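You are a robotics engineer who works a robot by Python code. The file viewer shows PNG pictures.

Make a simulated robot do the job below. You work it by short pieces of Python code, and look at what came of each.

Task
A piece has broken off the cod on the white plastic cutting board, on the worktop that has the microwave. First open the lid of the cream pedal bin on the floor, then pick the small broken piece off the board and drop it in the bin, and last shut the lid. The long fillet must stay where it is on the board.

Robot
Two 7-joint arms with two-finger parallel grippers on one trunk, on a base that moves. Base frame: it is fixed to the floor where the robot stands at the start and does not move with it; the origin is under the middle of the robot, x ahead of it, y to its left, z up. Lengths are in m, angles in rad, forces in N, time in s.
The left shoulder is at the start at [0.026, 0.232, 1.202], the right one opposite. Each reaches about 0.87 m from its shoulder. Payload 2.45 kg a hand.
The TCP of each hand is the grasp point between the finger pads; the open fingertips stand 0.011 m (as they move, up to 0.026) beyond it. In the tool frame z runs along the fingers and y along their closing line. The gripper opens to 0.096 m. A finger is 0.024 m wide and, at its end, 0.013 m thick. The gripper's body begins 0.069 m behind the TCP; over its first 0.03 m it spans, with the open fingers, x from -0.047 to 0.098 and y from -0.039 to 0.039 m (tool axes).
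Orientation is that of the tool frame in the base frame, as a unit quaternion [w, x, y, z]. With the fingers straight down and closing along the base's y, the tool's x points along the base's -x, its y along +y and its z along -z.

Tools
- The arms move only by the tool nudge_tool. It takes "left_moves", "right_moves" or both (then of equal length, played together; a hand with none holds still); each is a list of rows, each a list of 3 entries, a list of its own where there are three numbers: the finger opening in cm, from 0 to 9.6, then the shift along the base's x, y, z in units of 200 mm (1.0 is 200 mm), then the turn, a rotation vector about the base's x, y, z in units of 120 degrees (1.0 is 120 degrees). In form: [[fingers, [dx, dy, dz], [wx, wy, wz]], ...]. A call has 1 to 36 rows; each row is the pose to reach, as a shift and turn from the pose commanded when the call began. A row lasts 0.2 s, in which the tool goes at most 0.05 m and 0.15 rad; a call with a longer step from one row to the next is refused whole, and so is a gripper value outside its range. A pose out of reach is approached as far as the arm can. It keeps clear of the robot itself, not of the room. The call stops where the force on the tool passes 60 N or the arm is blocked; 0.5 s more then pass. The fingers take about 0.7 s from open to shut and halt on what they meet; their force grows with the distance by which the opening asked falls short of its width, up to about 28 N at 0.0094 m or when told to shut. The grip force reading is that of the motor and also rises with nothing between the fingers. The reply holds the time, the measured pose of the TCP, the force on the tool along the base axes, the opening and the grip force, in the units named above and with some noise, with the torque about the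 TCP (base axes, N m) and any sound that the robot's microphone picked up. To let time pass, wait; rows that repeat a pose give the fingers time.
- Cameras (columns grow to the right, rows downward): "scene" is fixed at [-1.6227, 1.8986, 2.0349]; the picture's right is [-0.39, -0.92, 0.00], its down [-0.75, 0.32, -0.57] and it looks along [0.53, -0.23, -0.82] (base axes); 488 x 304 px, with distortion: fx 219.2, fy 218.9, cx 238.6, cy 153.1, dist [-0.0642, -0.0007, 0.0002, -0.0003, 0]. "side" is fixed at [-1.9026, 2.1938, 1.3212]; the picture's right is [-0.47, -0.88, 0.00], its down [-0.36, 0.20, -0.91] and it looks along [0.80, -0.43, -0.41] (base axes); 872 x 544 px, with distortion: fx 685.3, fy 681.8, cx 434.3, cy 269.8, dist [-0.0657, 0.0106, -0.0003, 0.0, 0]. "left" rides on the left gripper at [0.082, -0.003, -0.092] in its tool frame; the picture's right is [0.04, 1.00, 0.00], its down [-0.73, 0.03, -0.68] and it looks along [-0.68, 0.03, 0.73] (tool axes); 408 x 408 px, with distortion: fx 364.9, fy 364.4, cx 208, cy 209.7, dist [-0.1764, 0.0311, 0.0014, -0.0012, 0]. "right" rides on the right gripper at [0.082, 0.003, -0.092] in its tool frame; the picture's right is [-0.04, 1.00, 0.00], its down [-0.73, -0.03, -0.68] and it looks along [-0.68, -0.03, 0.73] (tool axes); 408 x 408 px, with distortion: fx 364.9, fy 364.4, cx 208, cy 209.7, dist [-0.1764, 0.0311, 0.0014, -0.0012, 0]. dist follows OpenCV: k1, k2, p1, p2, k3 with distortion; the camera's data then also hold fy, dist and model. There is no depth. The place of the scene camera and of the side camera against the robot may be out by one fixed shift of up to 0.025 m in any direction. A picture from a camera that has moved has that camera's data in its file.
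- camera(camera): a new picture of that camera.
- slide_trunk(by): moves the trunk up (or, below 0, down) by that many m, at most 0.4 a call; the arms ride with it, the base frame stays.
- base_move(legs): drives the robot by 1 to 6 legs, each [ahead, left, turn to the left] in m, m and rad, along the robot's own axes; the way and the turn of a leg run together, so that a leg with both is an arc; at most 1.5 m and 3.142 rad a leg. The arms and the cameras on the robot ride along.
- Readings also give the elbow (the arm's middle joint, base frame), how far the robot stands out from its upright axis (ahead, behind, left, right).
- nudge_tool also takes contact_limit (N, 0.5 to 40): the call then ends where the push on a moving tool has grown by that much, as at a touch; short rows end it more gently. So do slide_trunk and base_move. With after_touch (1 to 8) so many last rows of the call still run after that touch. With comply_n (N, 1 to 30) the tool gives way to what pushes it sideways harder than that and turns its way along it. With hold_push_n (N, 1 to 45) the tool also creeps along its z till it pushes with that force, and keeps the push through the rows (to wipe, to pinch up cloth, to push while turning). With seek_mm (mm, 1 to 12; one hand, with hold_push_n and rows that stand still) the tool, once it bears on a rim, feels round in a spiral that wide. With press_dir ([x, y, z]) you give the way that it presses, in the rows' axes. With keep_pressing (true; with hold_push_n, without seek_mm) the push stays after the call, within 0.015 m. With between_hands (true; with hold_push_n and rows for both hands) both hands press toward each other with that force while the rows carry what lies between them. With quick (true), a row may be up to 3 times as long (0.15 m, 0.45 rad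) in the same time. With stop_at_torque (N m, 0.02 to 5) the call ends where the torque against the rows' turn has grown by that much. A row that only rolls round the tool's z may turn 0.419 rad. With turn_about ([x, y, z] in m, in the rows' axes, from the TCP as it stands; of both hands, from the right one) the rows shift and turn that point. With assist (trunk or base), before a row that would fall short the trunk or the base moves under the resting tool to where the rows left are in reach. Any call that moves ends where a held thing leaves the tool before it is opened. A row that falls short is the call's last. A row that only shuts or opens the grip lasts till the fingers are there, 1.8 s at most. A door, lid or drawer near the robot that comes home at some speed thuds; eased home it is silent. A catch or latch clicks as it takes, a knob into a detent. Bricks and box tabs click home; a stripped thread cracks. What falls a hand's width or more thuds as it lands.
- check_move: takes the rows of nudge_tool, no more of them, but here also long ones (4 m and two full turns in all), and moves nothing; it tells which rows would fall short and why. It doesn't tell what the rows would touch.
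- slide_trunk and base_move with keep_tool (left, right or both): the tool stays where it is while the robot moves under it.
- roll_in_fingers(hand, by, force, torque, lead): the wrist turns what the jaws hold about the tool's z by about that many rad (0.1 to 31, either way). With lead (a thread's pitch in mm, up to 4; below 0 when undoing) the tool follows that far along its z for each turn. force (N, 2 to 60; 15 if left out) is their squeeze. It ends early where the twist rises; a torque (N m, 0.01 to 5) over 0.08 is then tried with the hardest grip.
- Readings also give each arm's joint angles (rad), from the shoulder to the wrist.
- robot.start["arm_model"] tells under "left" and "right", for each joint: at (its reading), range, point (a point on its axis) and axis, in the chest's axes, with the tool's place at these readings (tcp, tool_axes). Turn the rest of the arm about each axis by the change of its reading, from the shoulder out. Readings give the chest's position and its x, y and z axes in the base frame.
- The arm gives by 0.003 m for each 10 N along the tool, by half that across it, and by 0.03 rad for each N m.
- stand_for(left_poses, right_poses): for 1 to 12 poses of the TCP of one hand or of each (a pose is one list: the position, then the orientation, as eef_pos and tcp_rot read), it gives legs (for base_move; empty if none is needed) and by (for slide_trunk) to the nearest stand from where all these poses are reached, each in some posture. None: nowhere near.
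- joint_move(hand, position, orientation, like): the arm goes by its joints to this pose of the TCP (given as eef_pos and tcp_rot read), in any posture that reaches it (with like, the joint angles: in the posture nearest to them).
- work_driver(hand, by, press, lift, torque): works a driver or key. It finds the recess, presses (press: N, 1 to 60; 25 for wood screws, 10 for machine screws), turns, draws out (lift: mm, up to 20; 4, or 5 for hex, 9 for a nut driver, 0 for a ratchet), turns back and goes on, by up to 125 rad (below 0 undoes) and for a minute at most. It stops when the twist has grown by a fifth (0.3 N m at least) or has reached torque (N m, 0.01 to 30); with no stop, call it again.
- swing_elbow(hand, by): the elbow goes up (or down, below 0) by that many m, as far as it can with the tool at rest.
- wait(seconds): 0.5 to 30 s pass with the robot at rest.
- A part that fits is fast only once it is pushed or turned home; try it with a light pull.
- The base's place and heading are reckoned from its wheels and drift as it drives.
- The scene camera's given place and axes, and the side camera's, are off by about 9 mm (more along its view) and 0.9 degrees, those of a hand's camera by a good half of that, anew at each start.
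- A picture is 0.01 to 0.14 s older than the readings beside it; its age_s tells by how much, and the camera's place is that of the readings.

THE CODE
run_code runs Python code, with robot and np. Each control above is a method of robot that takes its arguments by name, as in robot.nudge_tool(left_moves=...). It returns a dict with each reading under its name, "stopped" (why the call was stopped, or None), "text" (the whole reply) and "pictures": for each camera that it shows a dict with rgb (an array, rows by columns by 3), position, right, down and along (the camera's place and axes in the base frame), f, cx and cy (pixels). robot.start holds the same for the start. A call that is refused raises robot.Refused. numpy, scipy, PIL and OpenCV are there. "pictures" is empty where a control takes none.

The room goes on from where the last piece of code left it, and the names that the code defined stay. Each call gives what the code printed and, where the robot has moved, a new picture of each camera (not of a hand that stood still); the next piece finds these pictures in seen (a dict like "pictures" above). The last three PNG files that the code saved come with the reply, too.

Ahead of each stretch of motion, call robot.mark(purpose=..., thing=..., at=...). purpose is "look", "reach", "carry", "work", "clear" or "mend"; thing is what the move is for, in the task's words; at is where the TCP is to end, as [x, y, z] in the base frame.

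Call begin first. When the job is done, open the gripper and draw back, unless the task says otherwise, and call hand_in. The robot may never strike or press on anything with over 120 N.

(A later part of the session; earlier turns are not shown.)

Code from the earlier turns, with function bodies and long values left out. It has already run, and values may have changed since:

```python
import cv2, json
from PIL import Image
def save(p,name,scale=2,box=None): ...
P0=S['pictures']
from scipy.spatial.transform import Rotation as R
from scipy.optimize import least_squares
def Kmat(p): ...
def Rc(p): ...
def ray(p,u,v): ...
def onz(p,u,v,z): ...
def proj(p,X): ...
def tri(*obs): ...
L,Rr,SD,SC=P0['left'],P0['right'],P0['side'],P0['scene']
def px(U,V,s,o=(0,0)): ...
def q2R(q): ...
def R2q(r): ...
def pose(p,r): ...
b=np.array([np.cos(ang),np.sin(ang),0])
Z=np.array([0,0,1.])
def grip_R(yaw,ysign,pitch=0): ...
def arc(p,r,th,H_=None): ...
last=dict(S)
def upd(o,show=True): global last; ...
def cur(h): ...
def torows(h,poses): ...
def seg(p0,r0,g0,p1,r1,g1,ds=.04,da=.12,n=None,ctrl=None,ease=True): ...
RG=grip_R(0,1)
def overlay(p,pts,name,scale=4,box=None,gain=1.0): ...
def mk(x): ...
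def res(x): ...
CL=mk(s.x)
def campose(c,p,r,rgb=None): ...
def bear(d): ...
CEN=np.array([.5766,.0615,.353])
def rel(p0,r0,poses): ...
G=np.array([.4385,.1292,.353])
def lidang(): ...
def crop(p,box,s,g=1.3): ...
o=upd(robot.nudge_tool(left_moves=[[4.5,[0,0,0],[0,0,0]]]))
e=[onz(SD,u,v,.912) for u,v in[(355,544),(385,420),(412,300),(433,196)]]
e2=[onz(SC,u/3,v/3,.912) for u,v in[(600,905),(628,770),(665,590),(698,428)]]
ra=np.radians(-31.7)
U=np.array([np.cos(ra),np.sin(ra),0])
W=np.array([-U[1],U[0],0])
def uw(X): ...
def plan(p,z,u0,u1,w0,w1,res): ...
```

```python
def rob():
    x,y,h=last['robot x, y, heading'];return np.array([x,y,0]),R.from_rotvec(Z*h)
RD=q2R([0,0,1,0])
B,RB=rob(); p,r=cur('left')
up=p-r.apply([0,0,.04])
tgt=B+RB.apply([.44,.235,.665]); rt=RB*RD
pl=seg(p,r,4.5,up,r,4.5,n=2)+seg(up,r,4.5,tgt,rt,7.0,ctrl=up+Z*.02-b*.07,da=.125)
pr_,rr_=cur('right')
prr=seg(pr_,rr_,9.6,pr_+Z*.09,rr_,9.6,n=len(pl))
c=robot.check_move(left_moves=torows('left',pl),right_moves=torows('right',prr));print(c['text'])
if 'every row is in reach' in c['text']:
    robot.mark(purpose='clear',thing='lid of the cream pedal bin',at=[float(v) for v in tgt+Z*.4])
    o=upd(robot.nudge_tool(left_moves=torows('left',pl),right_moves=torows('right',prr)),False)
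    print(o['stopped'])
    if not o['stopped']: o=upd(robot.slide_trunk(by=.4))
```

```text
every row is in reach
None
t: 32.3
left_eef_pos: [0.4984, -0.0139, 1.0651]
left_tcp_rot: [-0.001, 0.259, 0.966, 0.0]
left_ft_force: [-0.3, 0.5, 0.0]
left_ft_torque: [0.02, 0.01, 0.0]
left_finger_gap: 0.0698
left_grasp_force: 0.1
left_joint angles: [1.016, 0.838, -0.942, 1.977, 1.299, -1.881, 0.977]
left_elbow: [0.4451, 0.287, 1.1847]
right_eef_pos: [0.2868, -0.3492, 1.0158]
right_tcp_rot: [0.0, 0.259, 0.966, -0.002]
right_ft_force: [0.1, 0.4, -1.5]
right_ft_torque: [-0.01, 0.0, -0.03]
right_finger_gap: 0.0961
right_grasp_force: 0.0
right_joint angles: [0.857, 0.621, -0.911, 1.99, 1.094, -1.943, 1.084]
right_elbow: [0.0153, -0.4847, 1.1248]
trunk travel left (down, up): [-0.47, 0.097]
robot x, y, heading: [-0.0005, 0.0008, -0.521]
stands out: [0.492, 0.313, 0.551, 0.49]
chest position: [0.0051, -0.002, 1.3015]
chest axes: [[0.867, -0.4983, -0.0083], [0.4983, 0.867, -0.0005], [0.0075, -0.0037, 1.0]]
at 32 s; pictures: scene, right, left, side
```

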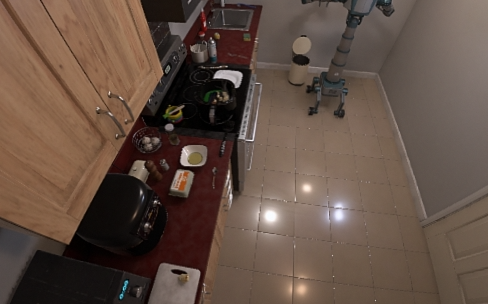

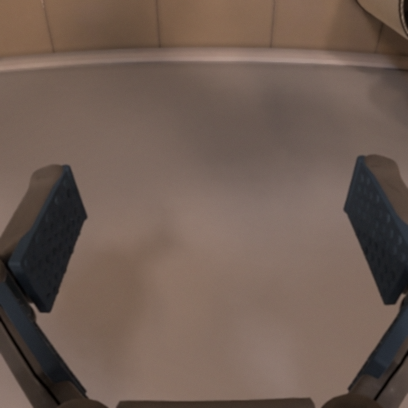

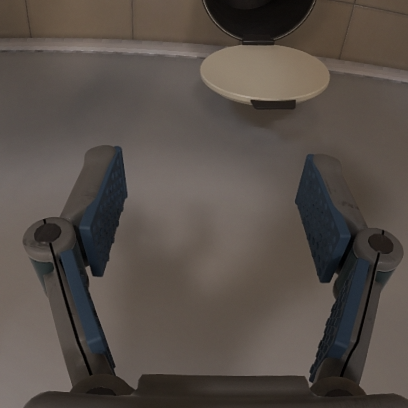

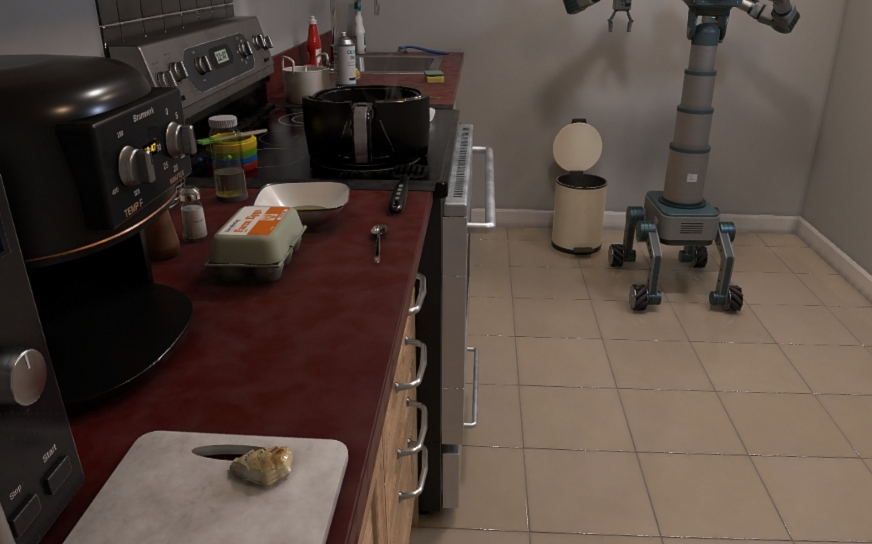

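```python
P6=dict(seen); HOME=list(last['robot x, y, heading']); PL6=cur('left'); PR6=cur('right')
def leg_to(X,h):
    B,RB=rob();th=h-last['robot x, y, heading'][2]
    d=RB.inv().apply(X-B);k=1 if abs(th)<1e-4 else 2*np.sin(th/2)/th
    v=R.from_rotvec(-Z*th/2).apply(d)/k;return [float(v[0]),float(v[1]),float(th)]
PIECE=U*-2.325+W*1.032+Z*.93
robot.mark(purpose='reach',thing='small broken piece of cod',at=[float(v) for v in PIECE+Z*.02])
o=upd(robot.base_move(legs=[[-1.2,.3,.4]]),False)
print(o['stopped'],o['robot x, y, heading'],uw(rob()[0]))
if not o['stopped'] and abs(uw(rob()[0])[1])<.12:
    lg=leg_to(U*-2.09+W*.20,ra+np.pi/2);print(lg)
    o=upd(robot.base_move(legs=[lg,[.27,0,0]]));print(uw(rob()[0]))
```

```text
None [-1.0626, 0.6996, -0.182] [-1.2717  0.0369  0.    ]
[-0.34769960105999764, 0.8155965892614653, 1.199526953912694]
t: 45.5
left_eef_pos: [-1.5116, 2.0348, 1.064]
left_tcp_rot: [-0.002, -0.483, 0.876, -0.001]
left_ft_force: [1.2, -0.1, -0.3]
left_ft_torque: [-0.03, -0.01, -0.03]
left_finger_gap: 0.0698
left_grasp_force: 0.0
left_joint angles: [1.018, 0.836, -0.942, 1.976, 1.299, -1.881, 0.977]
left_elbow: [-1.8168, 1.9935, 1.1854]
right_eef_pos: [-1.1855, 1.8115, 1.0168]
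right_tcp_rot: [-0.001, -0.482, 0.876, -0.002]
right_ft_force: [0.1, 0.7, -0.3]
right_ft_torque: [-0.02, 0.02, -0.01]
right_finger_gap: 0.0961
right_grasp_force: 0.0
right_joint angles: [0.857, 0.621, -0.911, 1.988, 1.096, -1.944, 1.084]
right_elbow: [-1.0611, 1.5328, 1.1235]
trunk travel left (down, up): [-0.469, 0.098]
robot x, y, heading: [-1.5484, 1.5355, 1.009]
stands out: [0.493, 0.308, 0.551, 0.489]
chest position: [-1.5433, 1.5446, 1.3012]
chest axes: [[0.5332, 0.8459, -0.0092], [-0.846, 0.5332, -0.0007], [0.0044, 0.0082, 1.0]]
cut short: leg 1
[-2.1243  0.4928  0.    ]
at 45 s; pictures: scene, right, left, side
```

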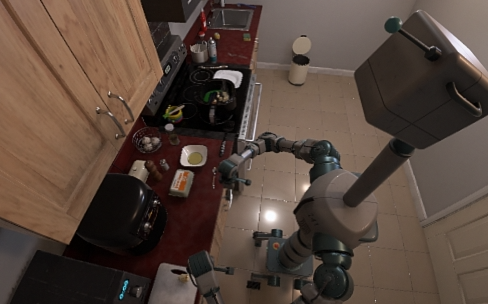

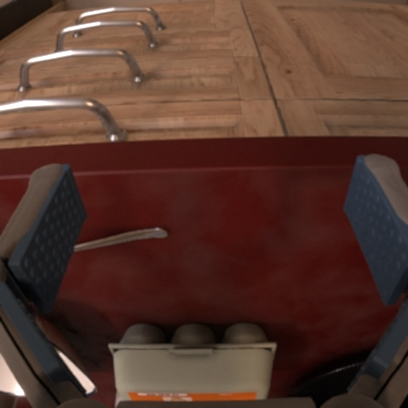

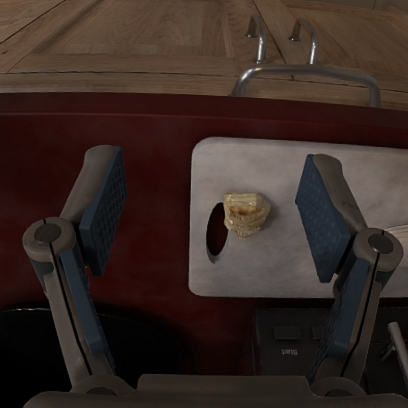

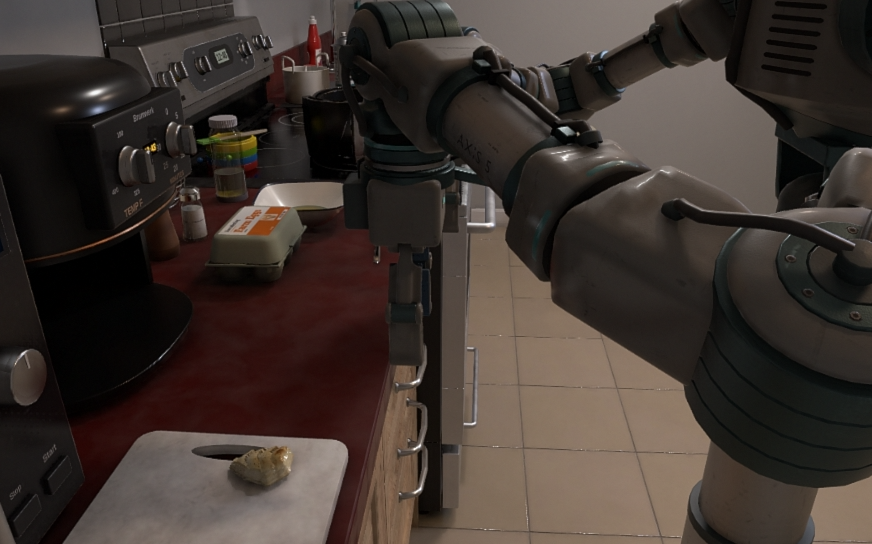

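```python
print(o['stopped'])
P7=dict(seen); p,r=cur('left'); L7=campose(CL,p,r,P7['left']['rgb']); S7=P7['side']
tips=[p+r.apply([sx*.012,sy*yy,-0+.0205]) for sx in(-1,1) for sy in(-1,1) for yy in (.035,.048)]
overlay(S7,np.array(tips),'a.png',5,(210,250,450,500),1.8)
overlay(L7,[],'b.png',6,(170,120,330,310),1.3)
```

```text
None
at 45 s; pictures: a.png, b.png
```

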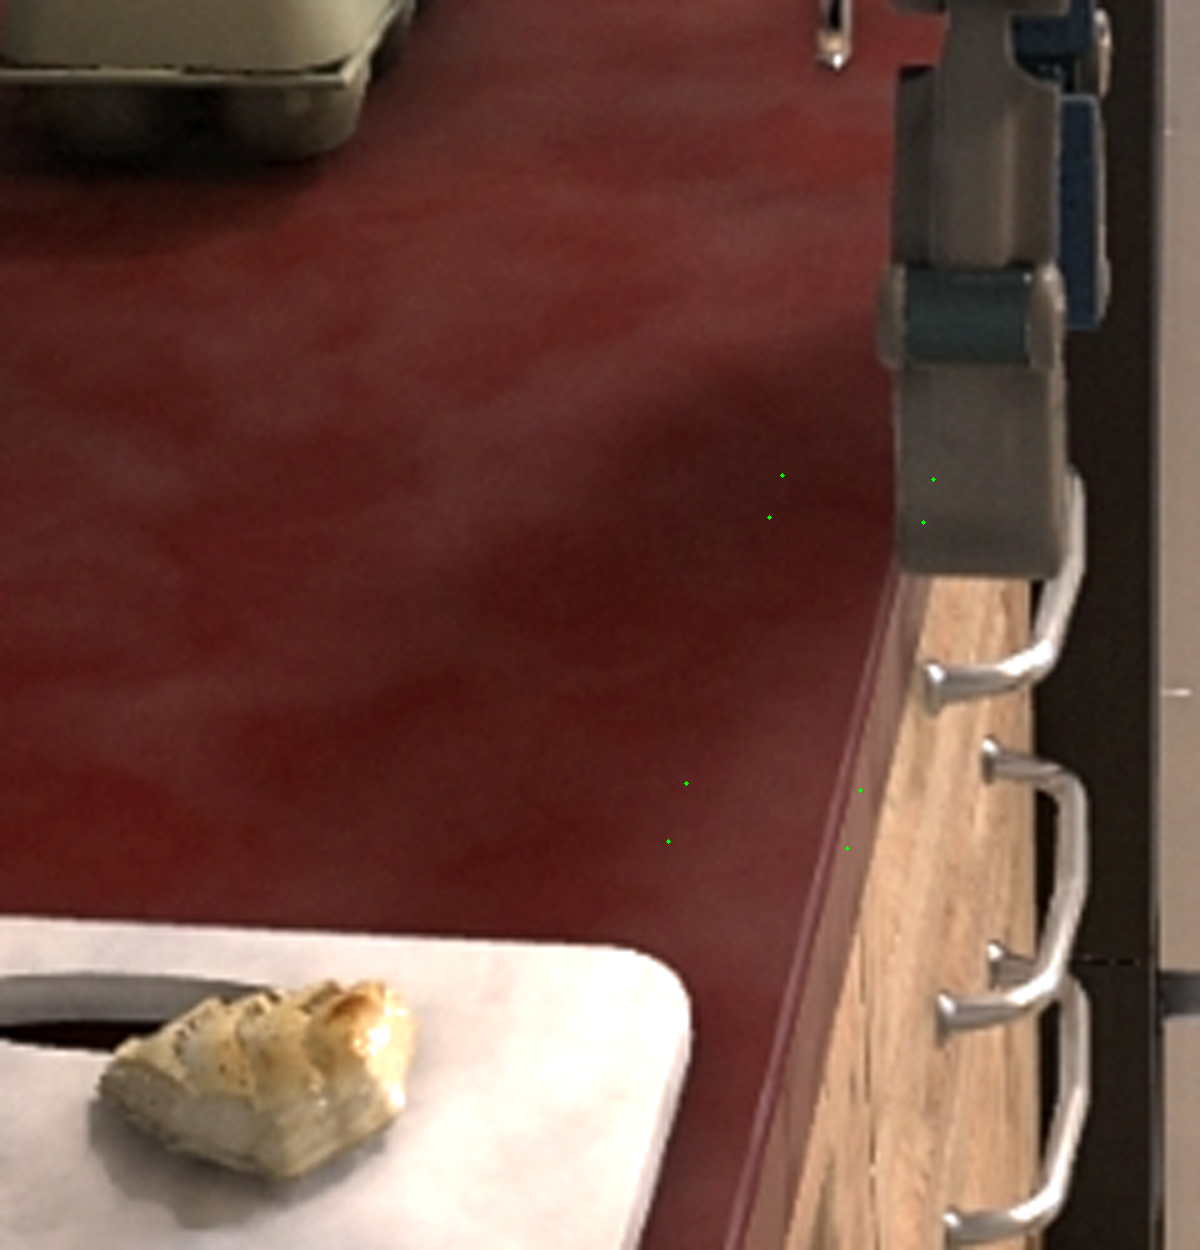

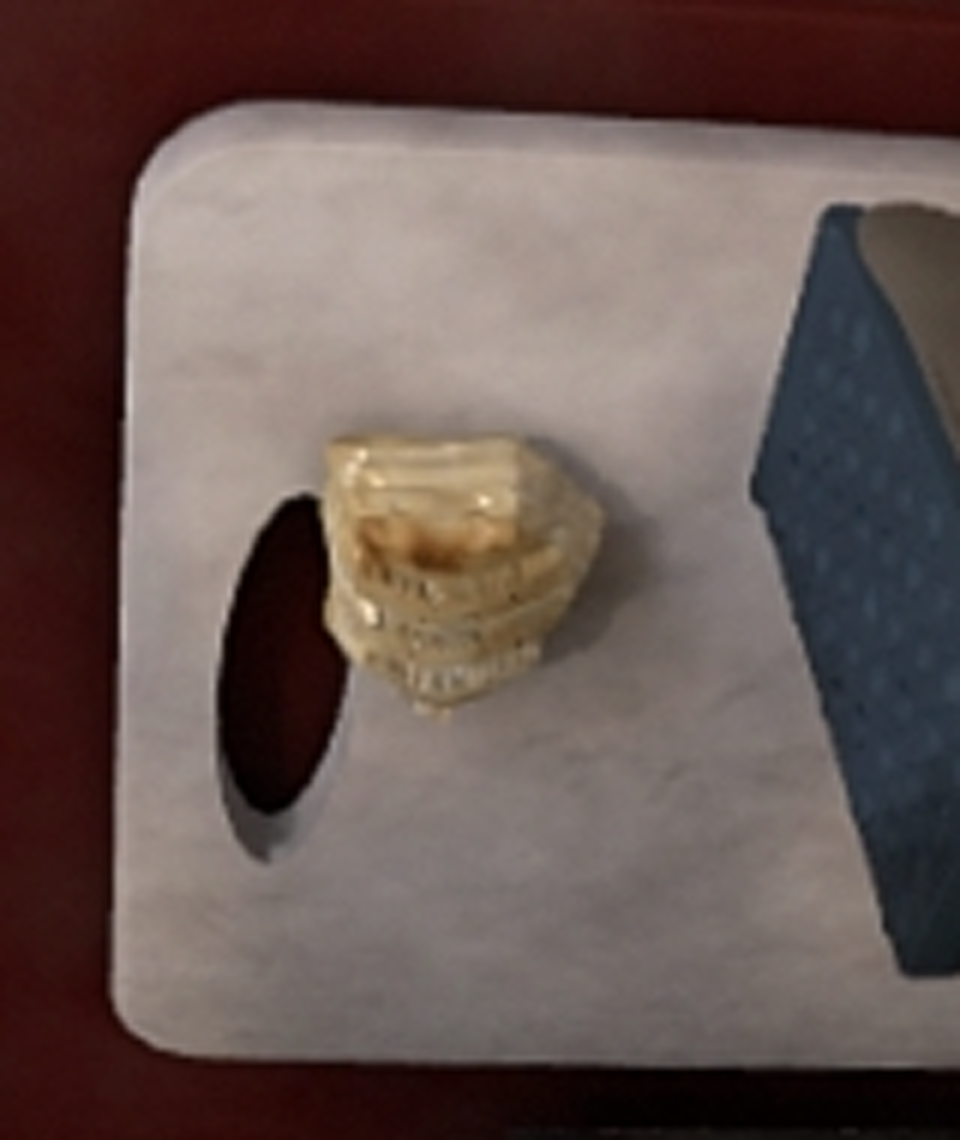

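```python
so=(210,250); lo=(170,120)
pairs={'hole tip':(px(367,207,4,(100,400)),px(268,862,6,lo)),
 'piece near corner':(px(285,1180,5,so),px(604,518,6,lo)),
 'piece front corner':(px(403,1112,5,so),px(520,438,6,lo)),
 'piece far tip':(px(97,1088,5,so),px(440,716,6,lo)),
 'brown':(px(345,1012,5,so),px(432,555,6,lo)),
 'board back corner':(px(190,131,4,(100,400)),px(130,1040,6,lo)),
 'board front corner':(px(978,172,4,(100,400)),px(165,172,6,lo))}
fp=[p+r.apply([-.0115,.046,.0195]),p+r.apply([.0115,.046,.0195]),p+r.apply([.012,-.035,.0205])]
fo=[px(898,573,5,so),px(1060,577,5,so),px(1105,328,5,so)]
def sidecam(x):
    c=dict(S7);Q=R.from_rotvec(Z*x[3]);c['position']=p+Q.apply(S7['position']-p)+x[:3]
    for k in('right','down','along'):c[k]=Q.apply(S7[k])
    return c
def res(x):
    c=sidecam(x);out=list((proj(c,fp)-fo).ravel()/2)
    for k,(s_,l_) in pairs.items():
        o1,d1=ray(c,*s_);o2,d2=ray(L7,*l_);n=np.cross(d1,d2);out.append((o1-o2)@n/np.linalg.norm(n)/.002)
    return np.r_[out,x[2]/.015,x[3]/.03]
s=least_squares(res,np.zeros(4));print(s.x,np.round(s.fun,1));S7c=sidecam(s.x)
B,RB=rob()
for k,(s_,l_) in pairs.items():
    X,e_=tri((S7c,*s_),(L7,*l_));print(k,X,RB.inv().apply(X-p),e_)
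def planr(c,z,ctr,half,res_,RB):
    g=np.arange(-half,half,res_);yy,xx=np.meshgrid(-g,-g)
    X=RB.apply(np.c_[xx.ravel(),yy.ravel(),0*xx.ravel()])+[ctr[0],ctr[1],z];m=proj(c,X).astype(np.float32).reshape(*xx.shape,2)
    im=cv2.remap(np.asarray(c['rgb']).astype(np.uint8),m[...,0],m[...,1],cv2.INTER_CUBIC)
    n=len(g)
    for k in np.arange(-half,half+1e-6,.01):
        for j in np.arange(-half,half+1e-6,.01): cv2.circle(im,(int(round((k+half)/res_)),int(round((j+half)/res_))),1,(0,255,0),-1)
    cv2.circle(im,(n//2,n//2),3,(255,0,0),-1);return im
ctr=tri((S7c,*pairs['brown'][0]),(L7,*pairs['brown'][1]))[0]+RB.apply([.012,0,0])
zb=np.mean([tri((S7c,*pairs[k][0]),(L7,*pairs[k][1]))[0][2] for k in('hole tip','board back corner','board front corner')]);print(zb,ctr)
Image.fromarray(np.hstack([planr(L7,zb+.003,ctr,.06,.0002,RB),planr(S7c,zb+.003,ctr,.06,.0002,RB)])).save('a.png')
save(P0['scene'],'b.png',20,(165,260,205,295))
```

```text
[-0.0483  0.0573  0.0045 -0.0076] [ 1.1  0.2 -0.   0.2 -0.6  0.6 -0.4  0.   0.1 -0.8  0.2 -0.5 -0.1  0.3 -0.3]
hole tip [-1.415   2.2119  0.9227] [ 0.2013  0.0126 -0.1413] [0.0004, 0.0004]
piece near corner [-1.4959  2.165   0.9267] [ 0.1185  0.0561 -0.1373] [0.0, 0.0]
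piece front corner [-1.4925  2.143   0.9298] [ 0.1018  0.0415 -0.1342] [0.0001, 0.0001]
piece far tip [-1.4588  2.1878  0.9283] [ 0.1576  0.0368 -0.1357] [0.0008, 0.0008]
brown [-1.4763  2.1469  0.941 ] [ 0.1137  0.0298 -0.123 ] [0.0002, 0.0002]
board back corner [-1.368   2.2437  0.9235] [ 0.2533 -0.0102 -0.1405] [0.0005, 0.0005]
board front corner [-1.4708  2.0854  0.9242] [ 0.0646 -0.0076 -0.1398] [0.0001, 0.0001]
0.9234672534816606 [-1.4699  2.1571  0.941 ]
at 45 s; pictures: a.png, b.png
```

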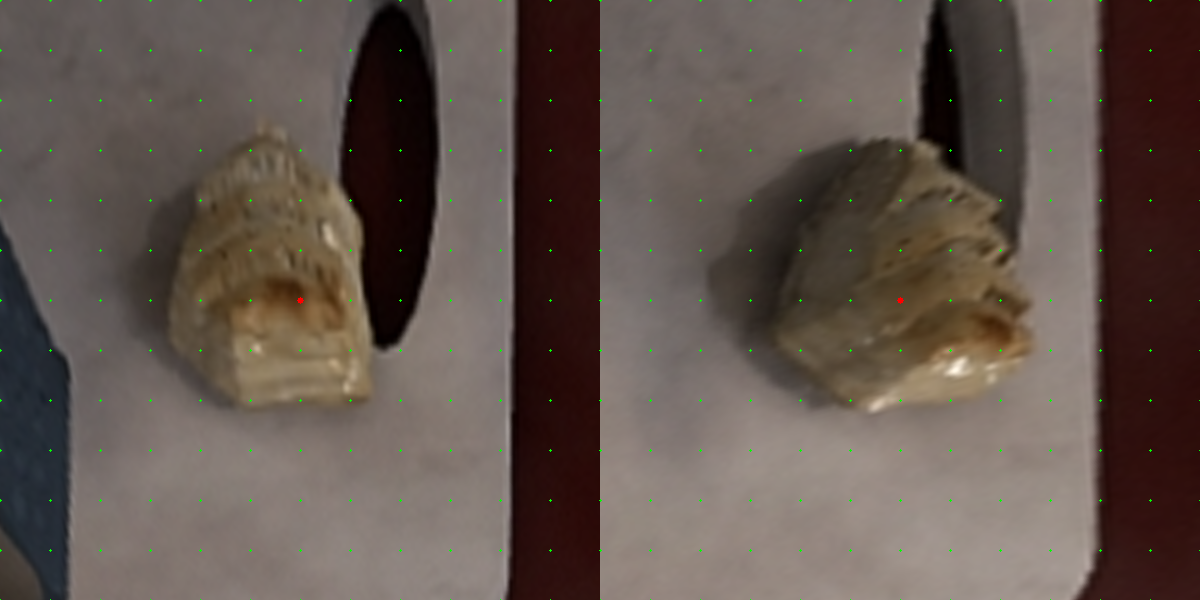

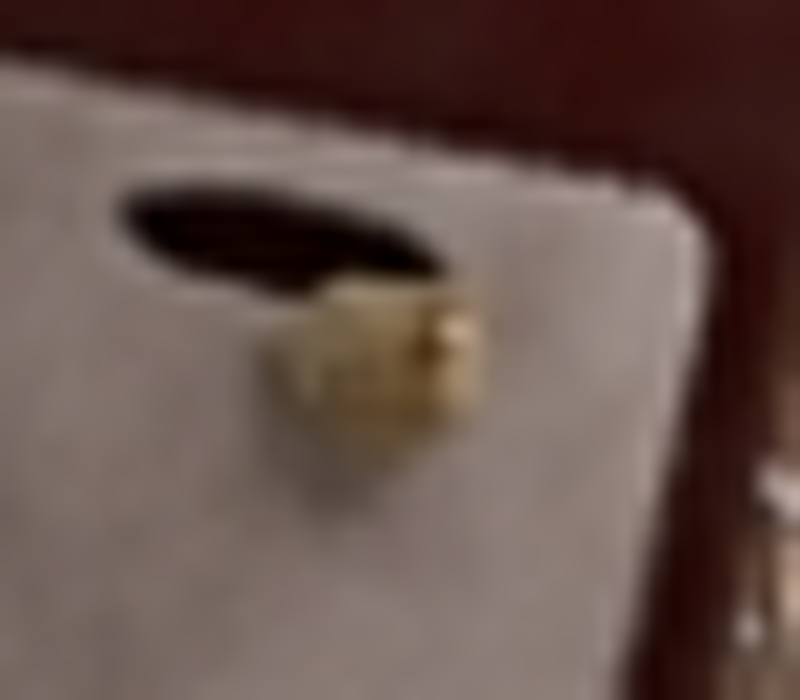

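```python
GP=ctr+RB.apply([-.001,.0058,0]); GP[2]=zb+.0275; RP=RB*RD
robot.mark(purpose='reach',thing='small broken piece of cod',at=[float(v) for v in GP])
p,r=cur('left'); A1=GP+Z*.025
path=seg(p,r,7,A1,RP,6.2,ctrl=GP+Z*.09,n=8)
c=robot.check_move(left_moves=torows('left',path+[(GP,RP,6.2)]));print(c['text'])
if 'every row' in c['text']: o=upd(robot.nudge_tool(left_moves=torows('left',path)))
print(A1)
```

```text
every row is in reach
t: 48.2
left_eef_pos: [-1.476, 2.1578, 0.9782]
left_tcp_rot: [-0.001, -0.483, 0.876, 0.001]
left_ft_force: [0.5, 0.5, 0.2]
left_ft_torque: [-0.01, 0.03, 0.01]
left_finger_gap: 0.061
left_grasp_force: 0.0
left_joint angles: [1.112, 0.681, -1.145, 1.37, 1.196, -1.611, 0.602]
left_elbow: [-1.7597, 2.0022, 1.1865]
right_eef_pos: [-1.1857, 1.8106, 1.0175]
right_tcp_rot: [0.0, -0.482, 0.876, -0.002]
right_ft_force: [-0.4, 0.0, 0.1]
right_ft_torque: [0.02, 0.01, 0.01]
right_finger_gap: 0.0961
right_grasp_force: 0.0
right_joint angles: [0.857, 0.621, -0.911, 1.99, 1.096, -1.944, 1.086]
right_elbow: [-1.0611, 1.5328, 1.1235]
left joints allow a turn about the tool's z of: [3.665, -2.793]
trunk travel left (down, up): [-0.469, 0.098]
robot x, y, heading: [-1.5483, 1.5355, 1.009]
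stands out: [0.615, 0.308, 0.507, 0.49]
chest position: [-1.5425, 1.5429, 1.3007]
chest axes: [[0.5332, 0.846, -0.0086], [-0.846, 0.5332, -0.0005], [0.0042, 0.0075, 1.0]]
[-1.4753  2.1593  0.976 ]
at 48 s; pictures: scene, left, side
```

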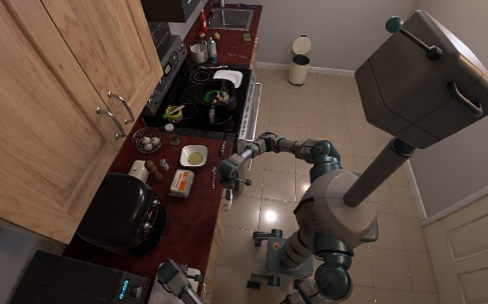

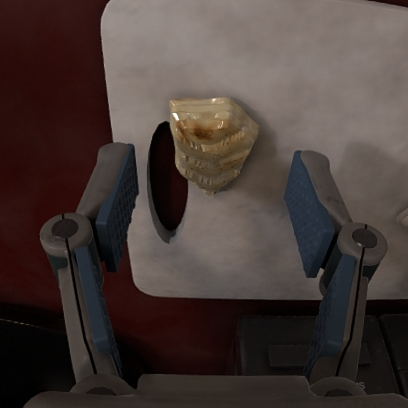

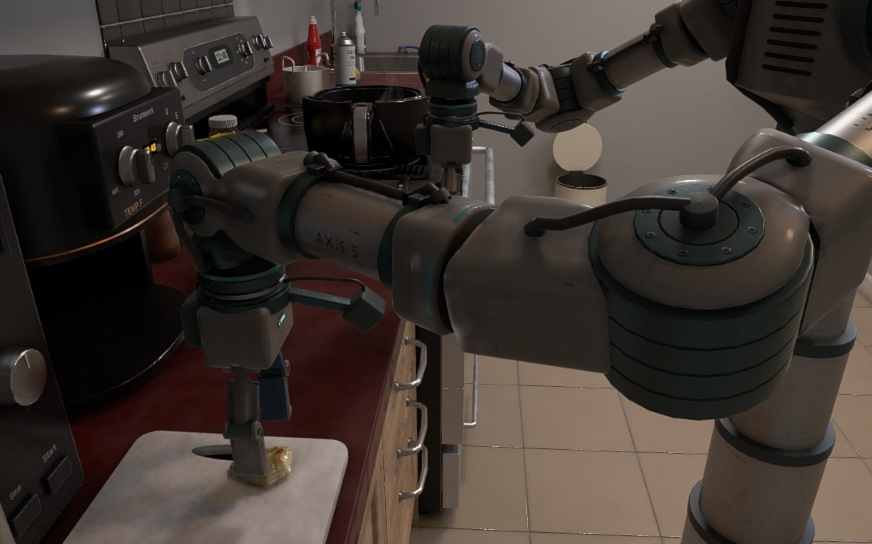

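```python
P8=dict(seen);p,r=cur('left');L8=campose(CL,p,r,P8['left']['rgb'])
Image.fromarray(np.hstack([planr(L7,zb,GP,.06,.0002,RB),planr(L8,zb,GP,.06,.0002,RB)])).save('a.png')
S8=dict(S7c);S8['rgb']=P8['side']['rgb']
tips=[q+r.apply([sx*.012,sy*yy,.0222]) for q in (p,) for sx in(-1,1) for sy in(-1,1) for yy in (.031,.042)]
overlay(S8,np.array(tips),'b.png',5,(180,350,360,520),1.5)
```

```text
at 48 s; pictures: a.png, b.png
```

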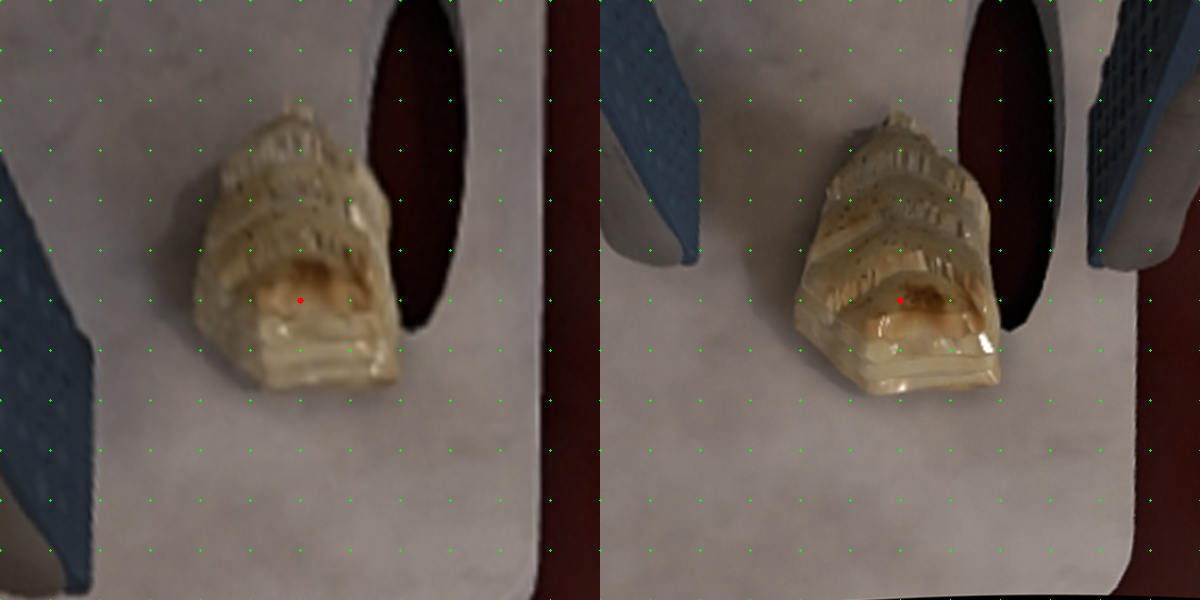

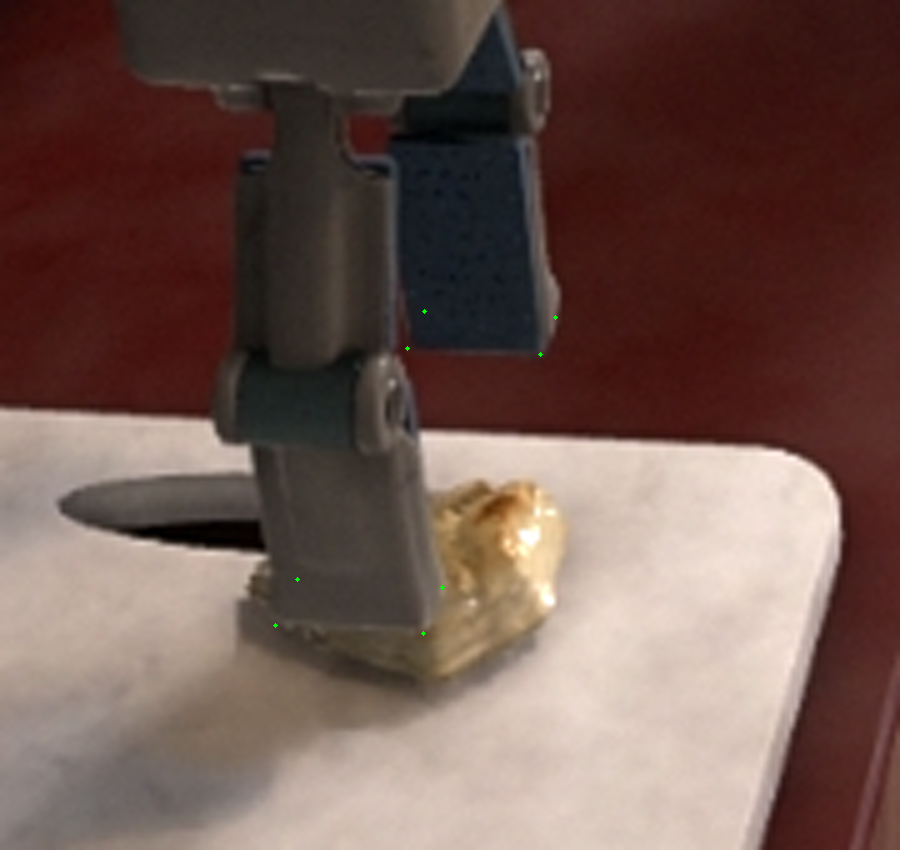

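```python
d=np.array([0,0,-.0265])+RB.apply([.001,0,0])
rows=[[g,[float(v) for v in d*t/.2],[0,0,0]] for g,t in[(6.0,.35),(5.6,.7),(5.2,.92),(4.8,1),(4.2,1),(3.6,1)]]
o=upd(robot.nudge_tool(left_moves=rows))
```

```text
t: 50.5
left_eef_pos: [-1.4765, 2.1582, 0.9518]
left_tcp_rot: [0.001, -0.483, 0.876, 0.0]
left_ft_force: [-0.1, -0.9, 1.5]
left_mean force: [-0.07, -0.07, 1.33]
left_ft_torque: [-0.06, 0.0, -0.03]
left_finger_gap: 0.0358
left_grasp_force: 0.0
left_joint angles: [1.075, 0.663, -1.152, 1.33, 1.169, -1.56, 0.583]
left_elbow: [-1.7533, 1.998, 1.1741]
right_eef_pos: [-1.1858, 1.8102, 1.0176]
right_tcp_rot: [0.0, -0.482, 0.876, -0.002]
right_ft_force: [-0.3, 0.8, -0.1]
right_mean force: [0.03, 0.08, -0.13]
right_ft_torque: [0.01, 0.02, -0.01]
right_finger_gap: 0.0961
right_grasp_force: 0.0
right_joint angles: [0.857, 0.621, -0.911, 1.99, 1.096, -1.944, 1.086]
right_elbow: [-1.0611, 1.5328, 1.1235]
left joints allow a turn about the tool's z of: [3.491, -3.491]
trunk travel left (down, up): [-0.469, 0.098]
robot x, y, heading: [-1.5483, 1.5355, 1.009]
stands out: [0.615, 0.308, 0.501, 0.49]
chest position: [-1.5445, 1.5434, 1.3017]
chest axes: [[0.5332, 0.8459, -0.0081], [-0.846, 0.5332, -0.0002], [0.0041, 0.007, 1.0]]
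at 51 s; pictures: scene, left, side
```

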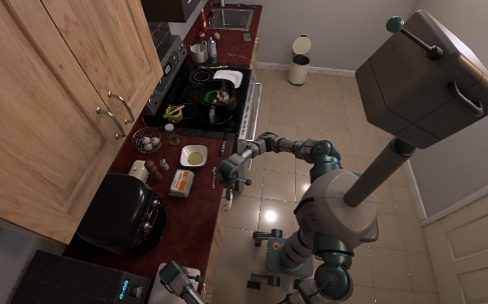

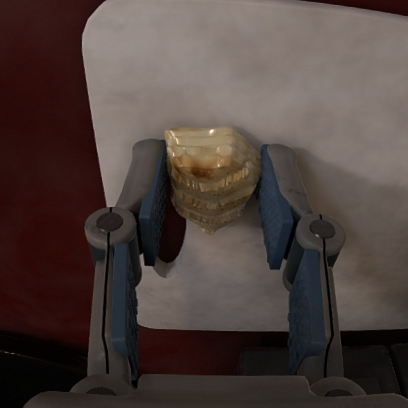

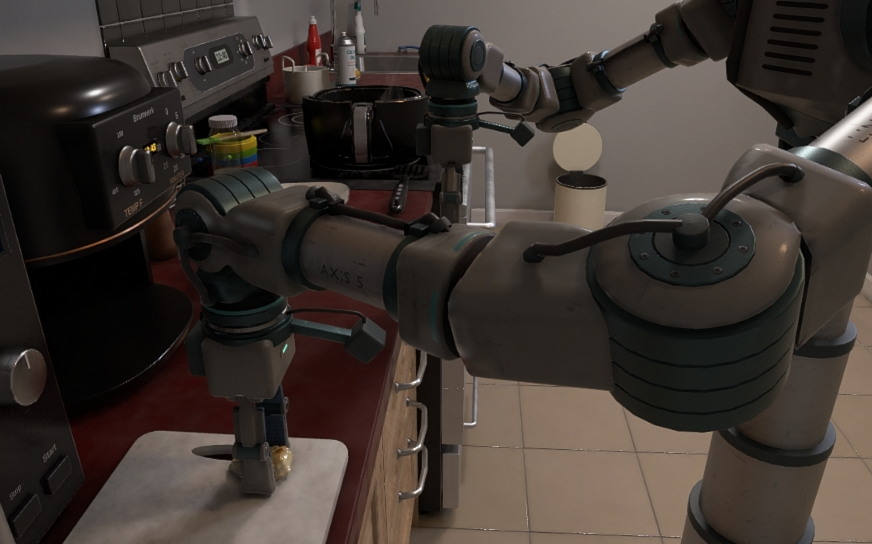

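```python
o=upd(robot.nudge_tool(left_moves=[[3.2,[0,0,0],[0,0,0]]]),False)
print({k:o[k] for k in o if k.startswith('left_') and 'joint' not in k})
save(robot.camera(camera='left')['pictures']['left'],'a.png',5,(120,100,310,280))
```

```text
{'left_eef_pos': [-1.4766, 2.1584, 0.952], 'left_tcp_rot': [0.0, -0.483, 0.876, 0.0], 'left_ft_force': [0.0, 0.0, 2.5], 'left_mean force': [-0.16, -0.65, 2.13], 'left_ft_torque': [0.03, 0.06, -0.01], 'left_finger_gap': 0.0324, 'left_grasp_force': 1.2, 'left_elbow': [-1.7549, 1.9997, 1.172]}
at 51 s; pictures: scene, left, side, a.png
```

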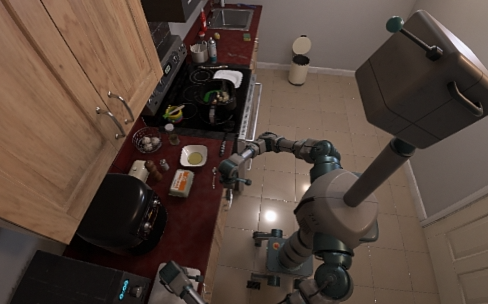

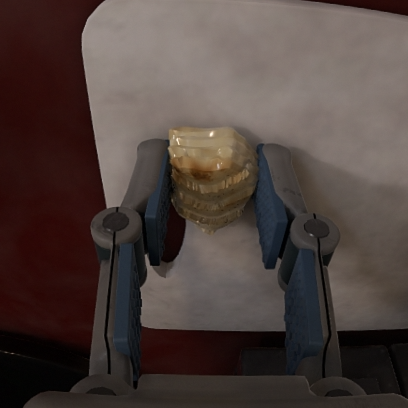

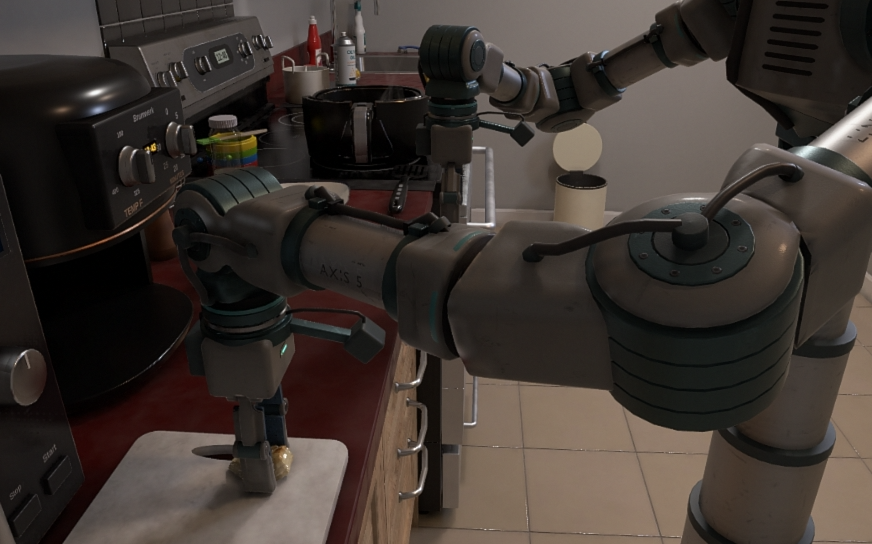

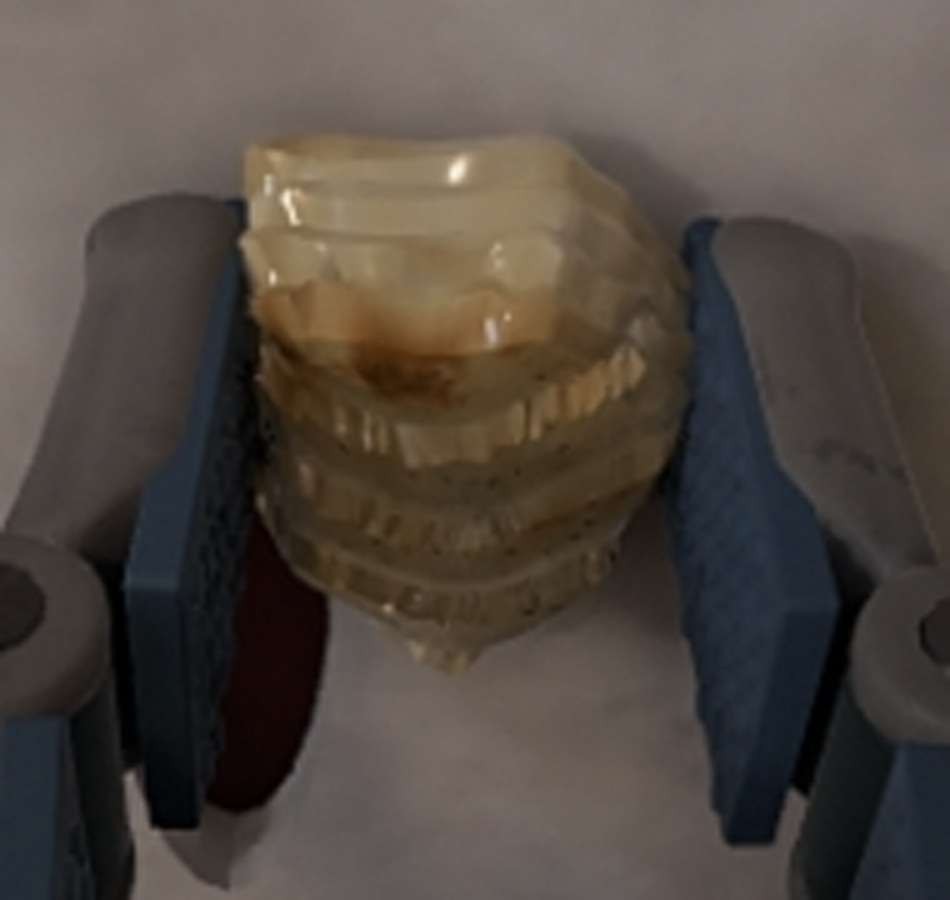

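```python
def brief(o): print(o['stopped'],{k:o[k] for k in o if (k.startswith('left_') and 'joint' not in k) or 'sound' in k or k.startswith('robot') or k.startswith('stands')})
o=upd(robot.nudge_tool(left_moves=[[2.88,[0,0,0],[0,0,0]]]),False);brief(o)
if 2<o['left_grasp_force']<14:
    p,r=cur('left'); tg=p+Z*.085+RB.apply([-.04,0,0])
    robot.mark(purpose='carry',thing='small broken piece of cod',at=[float(CEN[0]),float(CEN[1]),.40])
    o=upd(robot.nudge_tool(left_moves=torows('left',seg(p,r,2.88,tg,r,2.88,ctrl=p+Z*.06,n=6))),False);brief(o)
```

```text
None {'left_eef_pos': [-1.4766, 2.1586, 0.9521], 'left_tcp_rot': [0.0, -0.483, 0.876, 0.0], 'left_ft_force': [-0.5, 0.0, 2.4], 'left_mean force': [-0.63, -0.14, 2.24], 'left_ft_torque': [0.04, 0.0, 0.03], 'left_finger_gap': 0.0296, 'left_grasp_force': 2.2, 'left_elbow': [-1.7558, 1.9993, 1.1763], 'robot x, y, heading': [-1.5483, 1.5355, 1.009], 'stands out': [0.616, 0.308, 0.501, 0.49]}
None {'left_eef_pos': [-1.4961, 2.1255, 1.0363], 'left_tcp_rot': [0.001, -0.484, 0.875, 0.0], 'left_ft_force': [0.1, 0.6, 0.7], 'left_ft_torque': [-0.01, 0.01, -0.03], 'left_finger_gap': 0.0296, 'left_grasp_force': 1.1, 'left_elbow': [-1.794, 2.0046, 1.2067], 'robot x, y, heading': [-1.5483, 1.5355, 1.009], 'stands out': [0.576, 0.308, 0.538, 0.49]}
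at 53 s; pictures: scene, left, side
```

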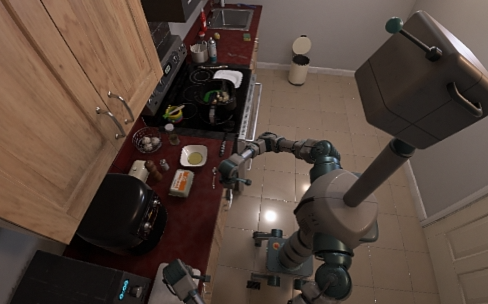

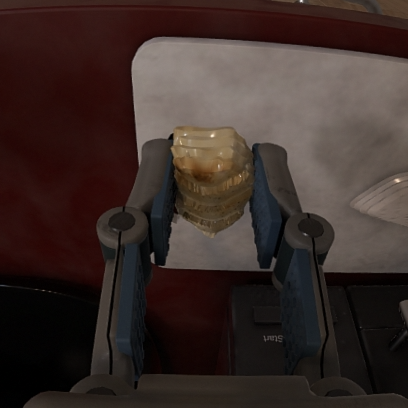

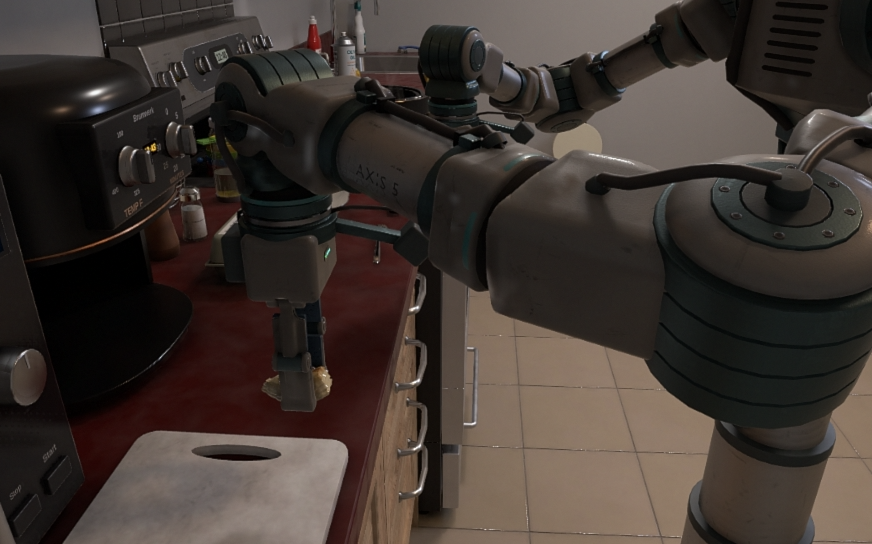

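```python
P9=dict(seen)
o=upd(robot.wait(seconds=1.5),False);brief(o)
A=robot.camera(camera='left')['pictures']['left'];Bs=robot.camera(camera='side')['pictures']['side']
Image.fromarray(np.vstack([np.hstack([crop(P9['left'],(150,115,280,250),5),crop(A,(150,115,280,250),5)]),np.hstack([crop(P9['side'],(235,335,365,425),5),crop(Bs,(235,335,365,425),5)])])).save('a.png')
```

```text
None {'left_eef_pos': [-1.4953, 2.1255, 1.0348], 'left_tcp_rot': [0.0, -0.483, 0.876, 0.0], 'left_ft_force': [-0.8, -0.2, -1.3], 'left_mean force': [0.0, 0.03, 0.02], 'left_ft_torque': [0.02, -0.02, -0.02], 'left_finger_gap': 0.0296, 'left_grasp_force': 0.9, 'left_elbow': [-1.7897, 2.0045, 1.2052], 'robot x, y, heading': [-1.5483, 1.5355, 1.009], 'stands out': [0.577, 0.308, 0.537, 0.49]}
at 55 s; pictures: scene, side, a.png
```

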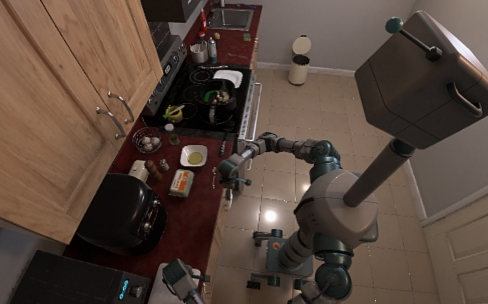

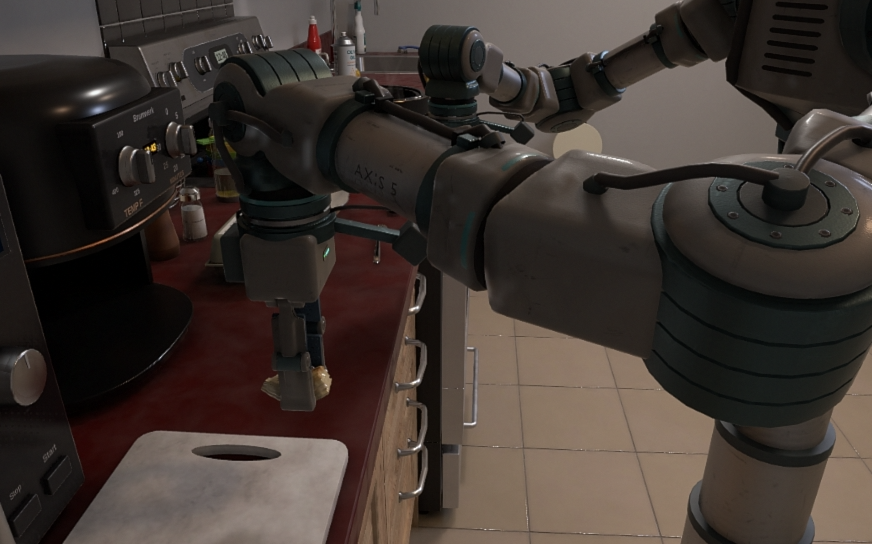

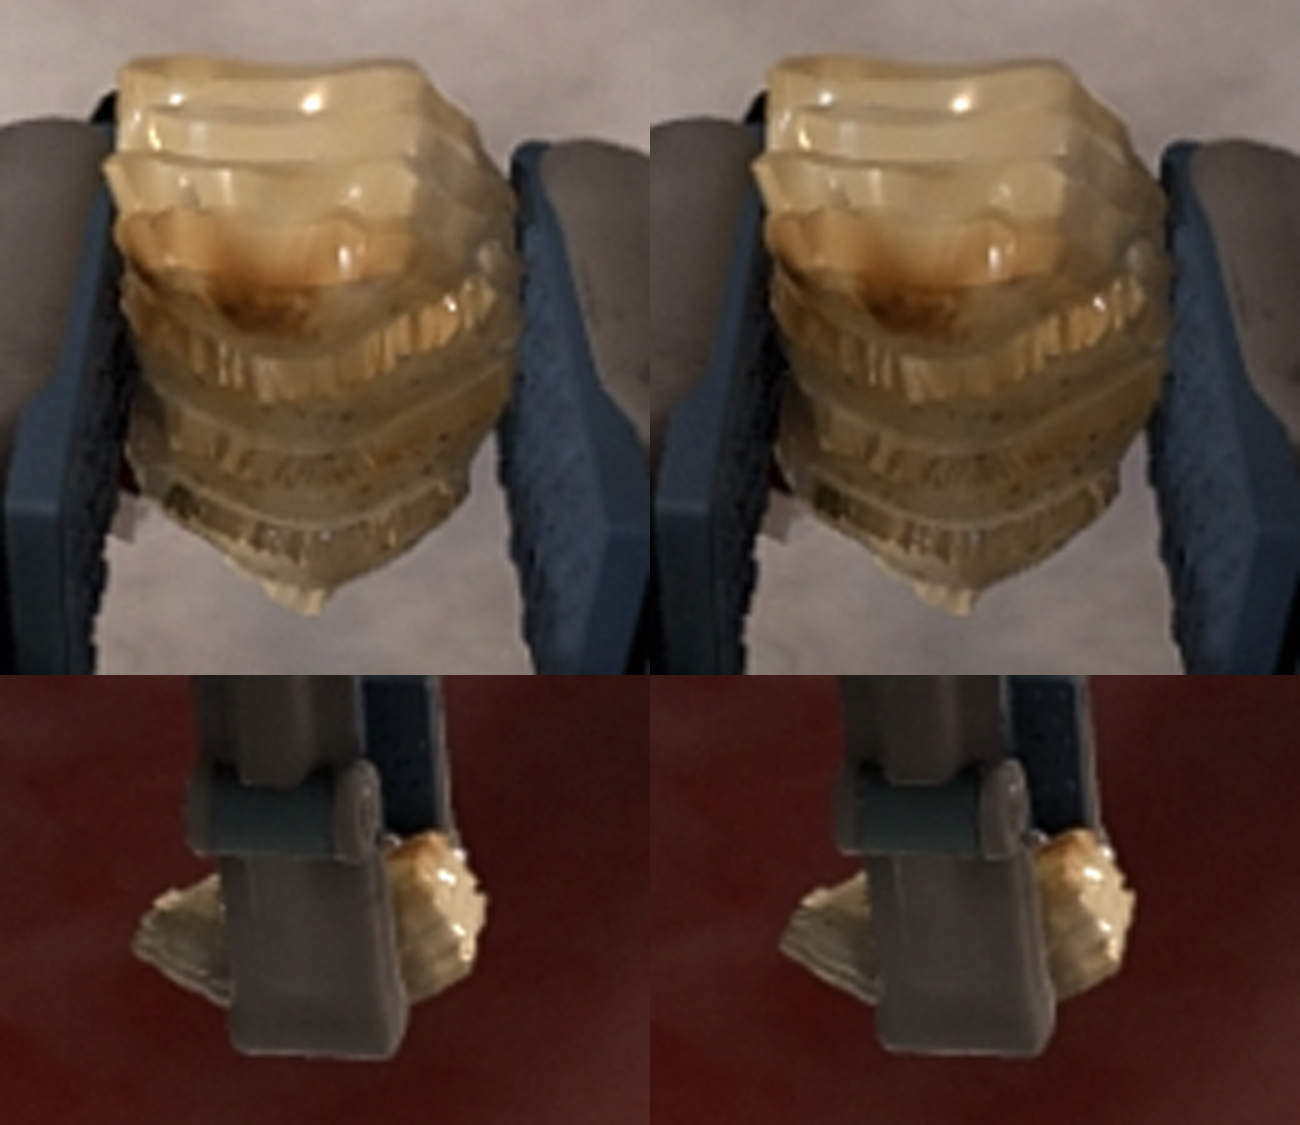

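```python
def legs_through(pts):
    x,y,h=last['robot x, y, heading'];B=np.array([x,y,0]);out=[]
    for X,h1 in pts:
        th=h1-h;d=R.from_rotvec(-Z*h).apply(X-B);k=1 if abs(th)<1e-4 else 2*np.sin(th/2)/th
        v=R.from_rotvec(-Z*th/2).apply(d)/k;out.append([float(v[0]),float(v[1]),float(th)]);B,h=X,h1
    return out
B,RB=rob()
lg=legs_through([(B+RB.apply([-.3,0,0]),1.009),(U*-1.30+W*.03,-.182),(U*-.33+W*-.01,-.521)]);print(lg)
robot.mark(purpose='carry',thing='small broken piece of cod',at=[float(CEN[0]),float(CEN[1]),.37])
o=upd(robot.base_move(legs=lg))
```

```text
[[-0.29999999999999993, 1.4777101545240803e-16, 0.0], [0.35620461385322516, -0.8205801206561529, -1.1909999999999998], [0.9468332775617323, -0.2347017963246972, -0.339]]
t: 66.2
left_eef_pos: [0.3422, 0.0809, 1.0343]
left_tcp_rot: [0.002, 0.262, 0.965, -0.001]
left_ft_force: [0.0, -0.1, -0.6]
left_ft_torque: [0.01, 0.02, 0.01]
left_finger_gap: 0.0296
left_grasp_force: 1.1
left_joint angles: [1.145, 0.791, -1.107, 1.611, 1.272, -1.719, 0.724]
left_elbow: [0.2127, 0.3678, 1.2068]
right_eef_pos: [0.0381, -0.2396, 1.0162]
right_tcp_rot: [-0.003, 0.262, 0.965, -0.001]
right_ft_force: [-0.7, -0.4, 0.1]
right_ft_torque: [0.01, 0.01, 0.01]
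right_finger_gap: 0.0961
right_grasp_force: 0.0
right_joint angles: [0.859, 0.621, -0.909, 1.99, 1.098, -1.946, 1.086]
right_elbow: [-0.2347, -0.3749, 1.1209]
trunk travel left (down, up): [-0.468, 0.098]
robot x, y, heading: [-0.2455, 0.1106, -0.524]
stands out: [0.576, 0.31, 0.538, 0.49]
chest position: [-0.241, 0.1082, 1.3004]
chest axes: [[0.8643, -0.5029, -0.0089], [0.5029, 0.8643, -0.0006], [0.008, -0.0039, 1.0]]
cut short: leg 2
at 66 s; pictures: scene, right, left, side
```

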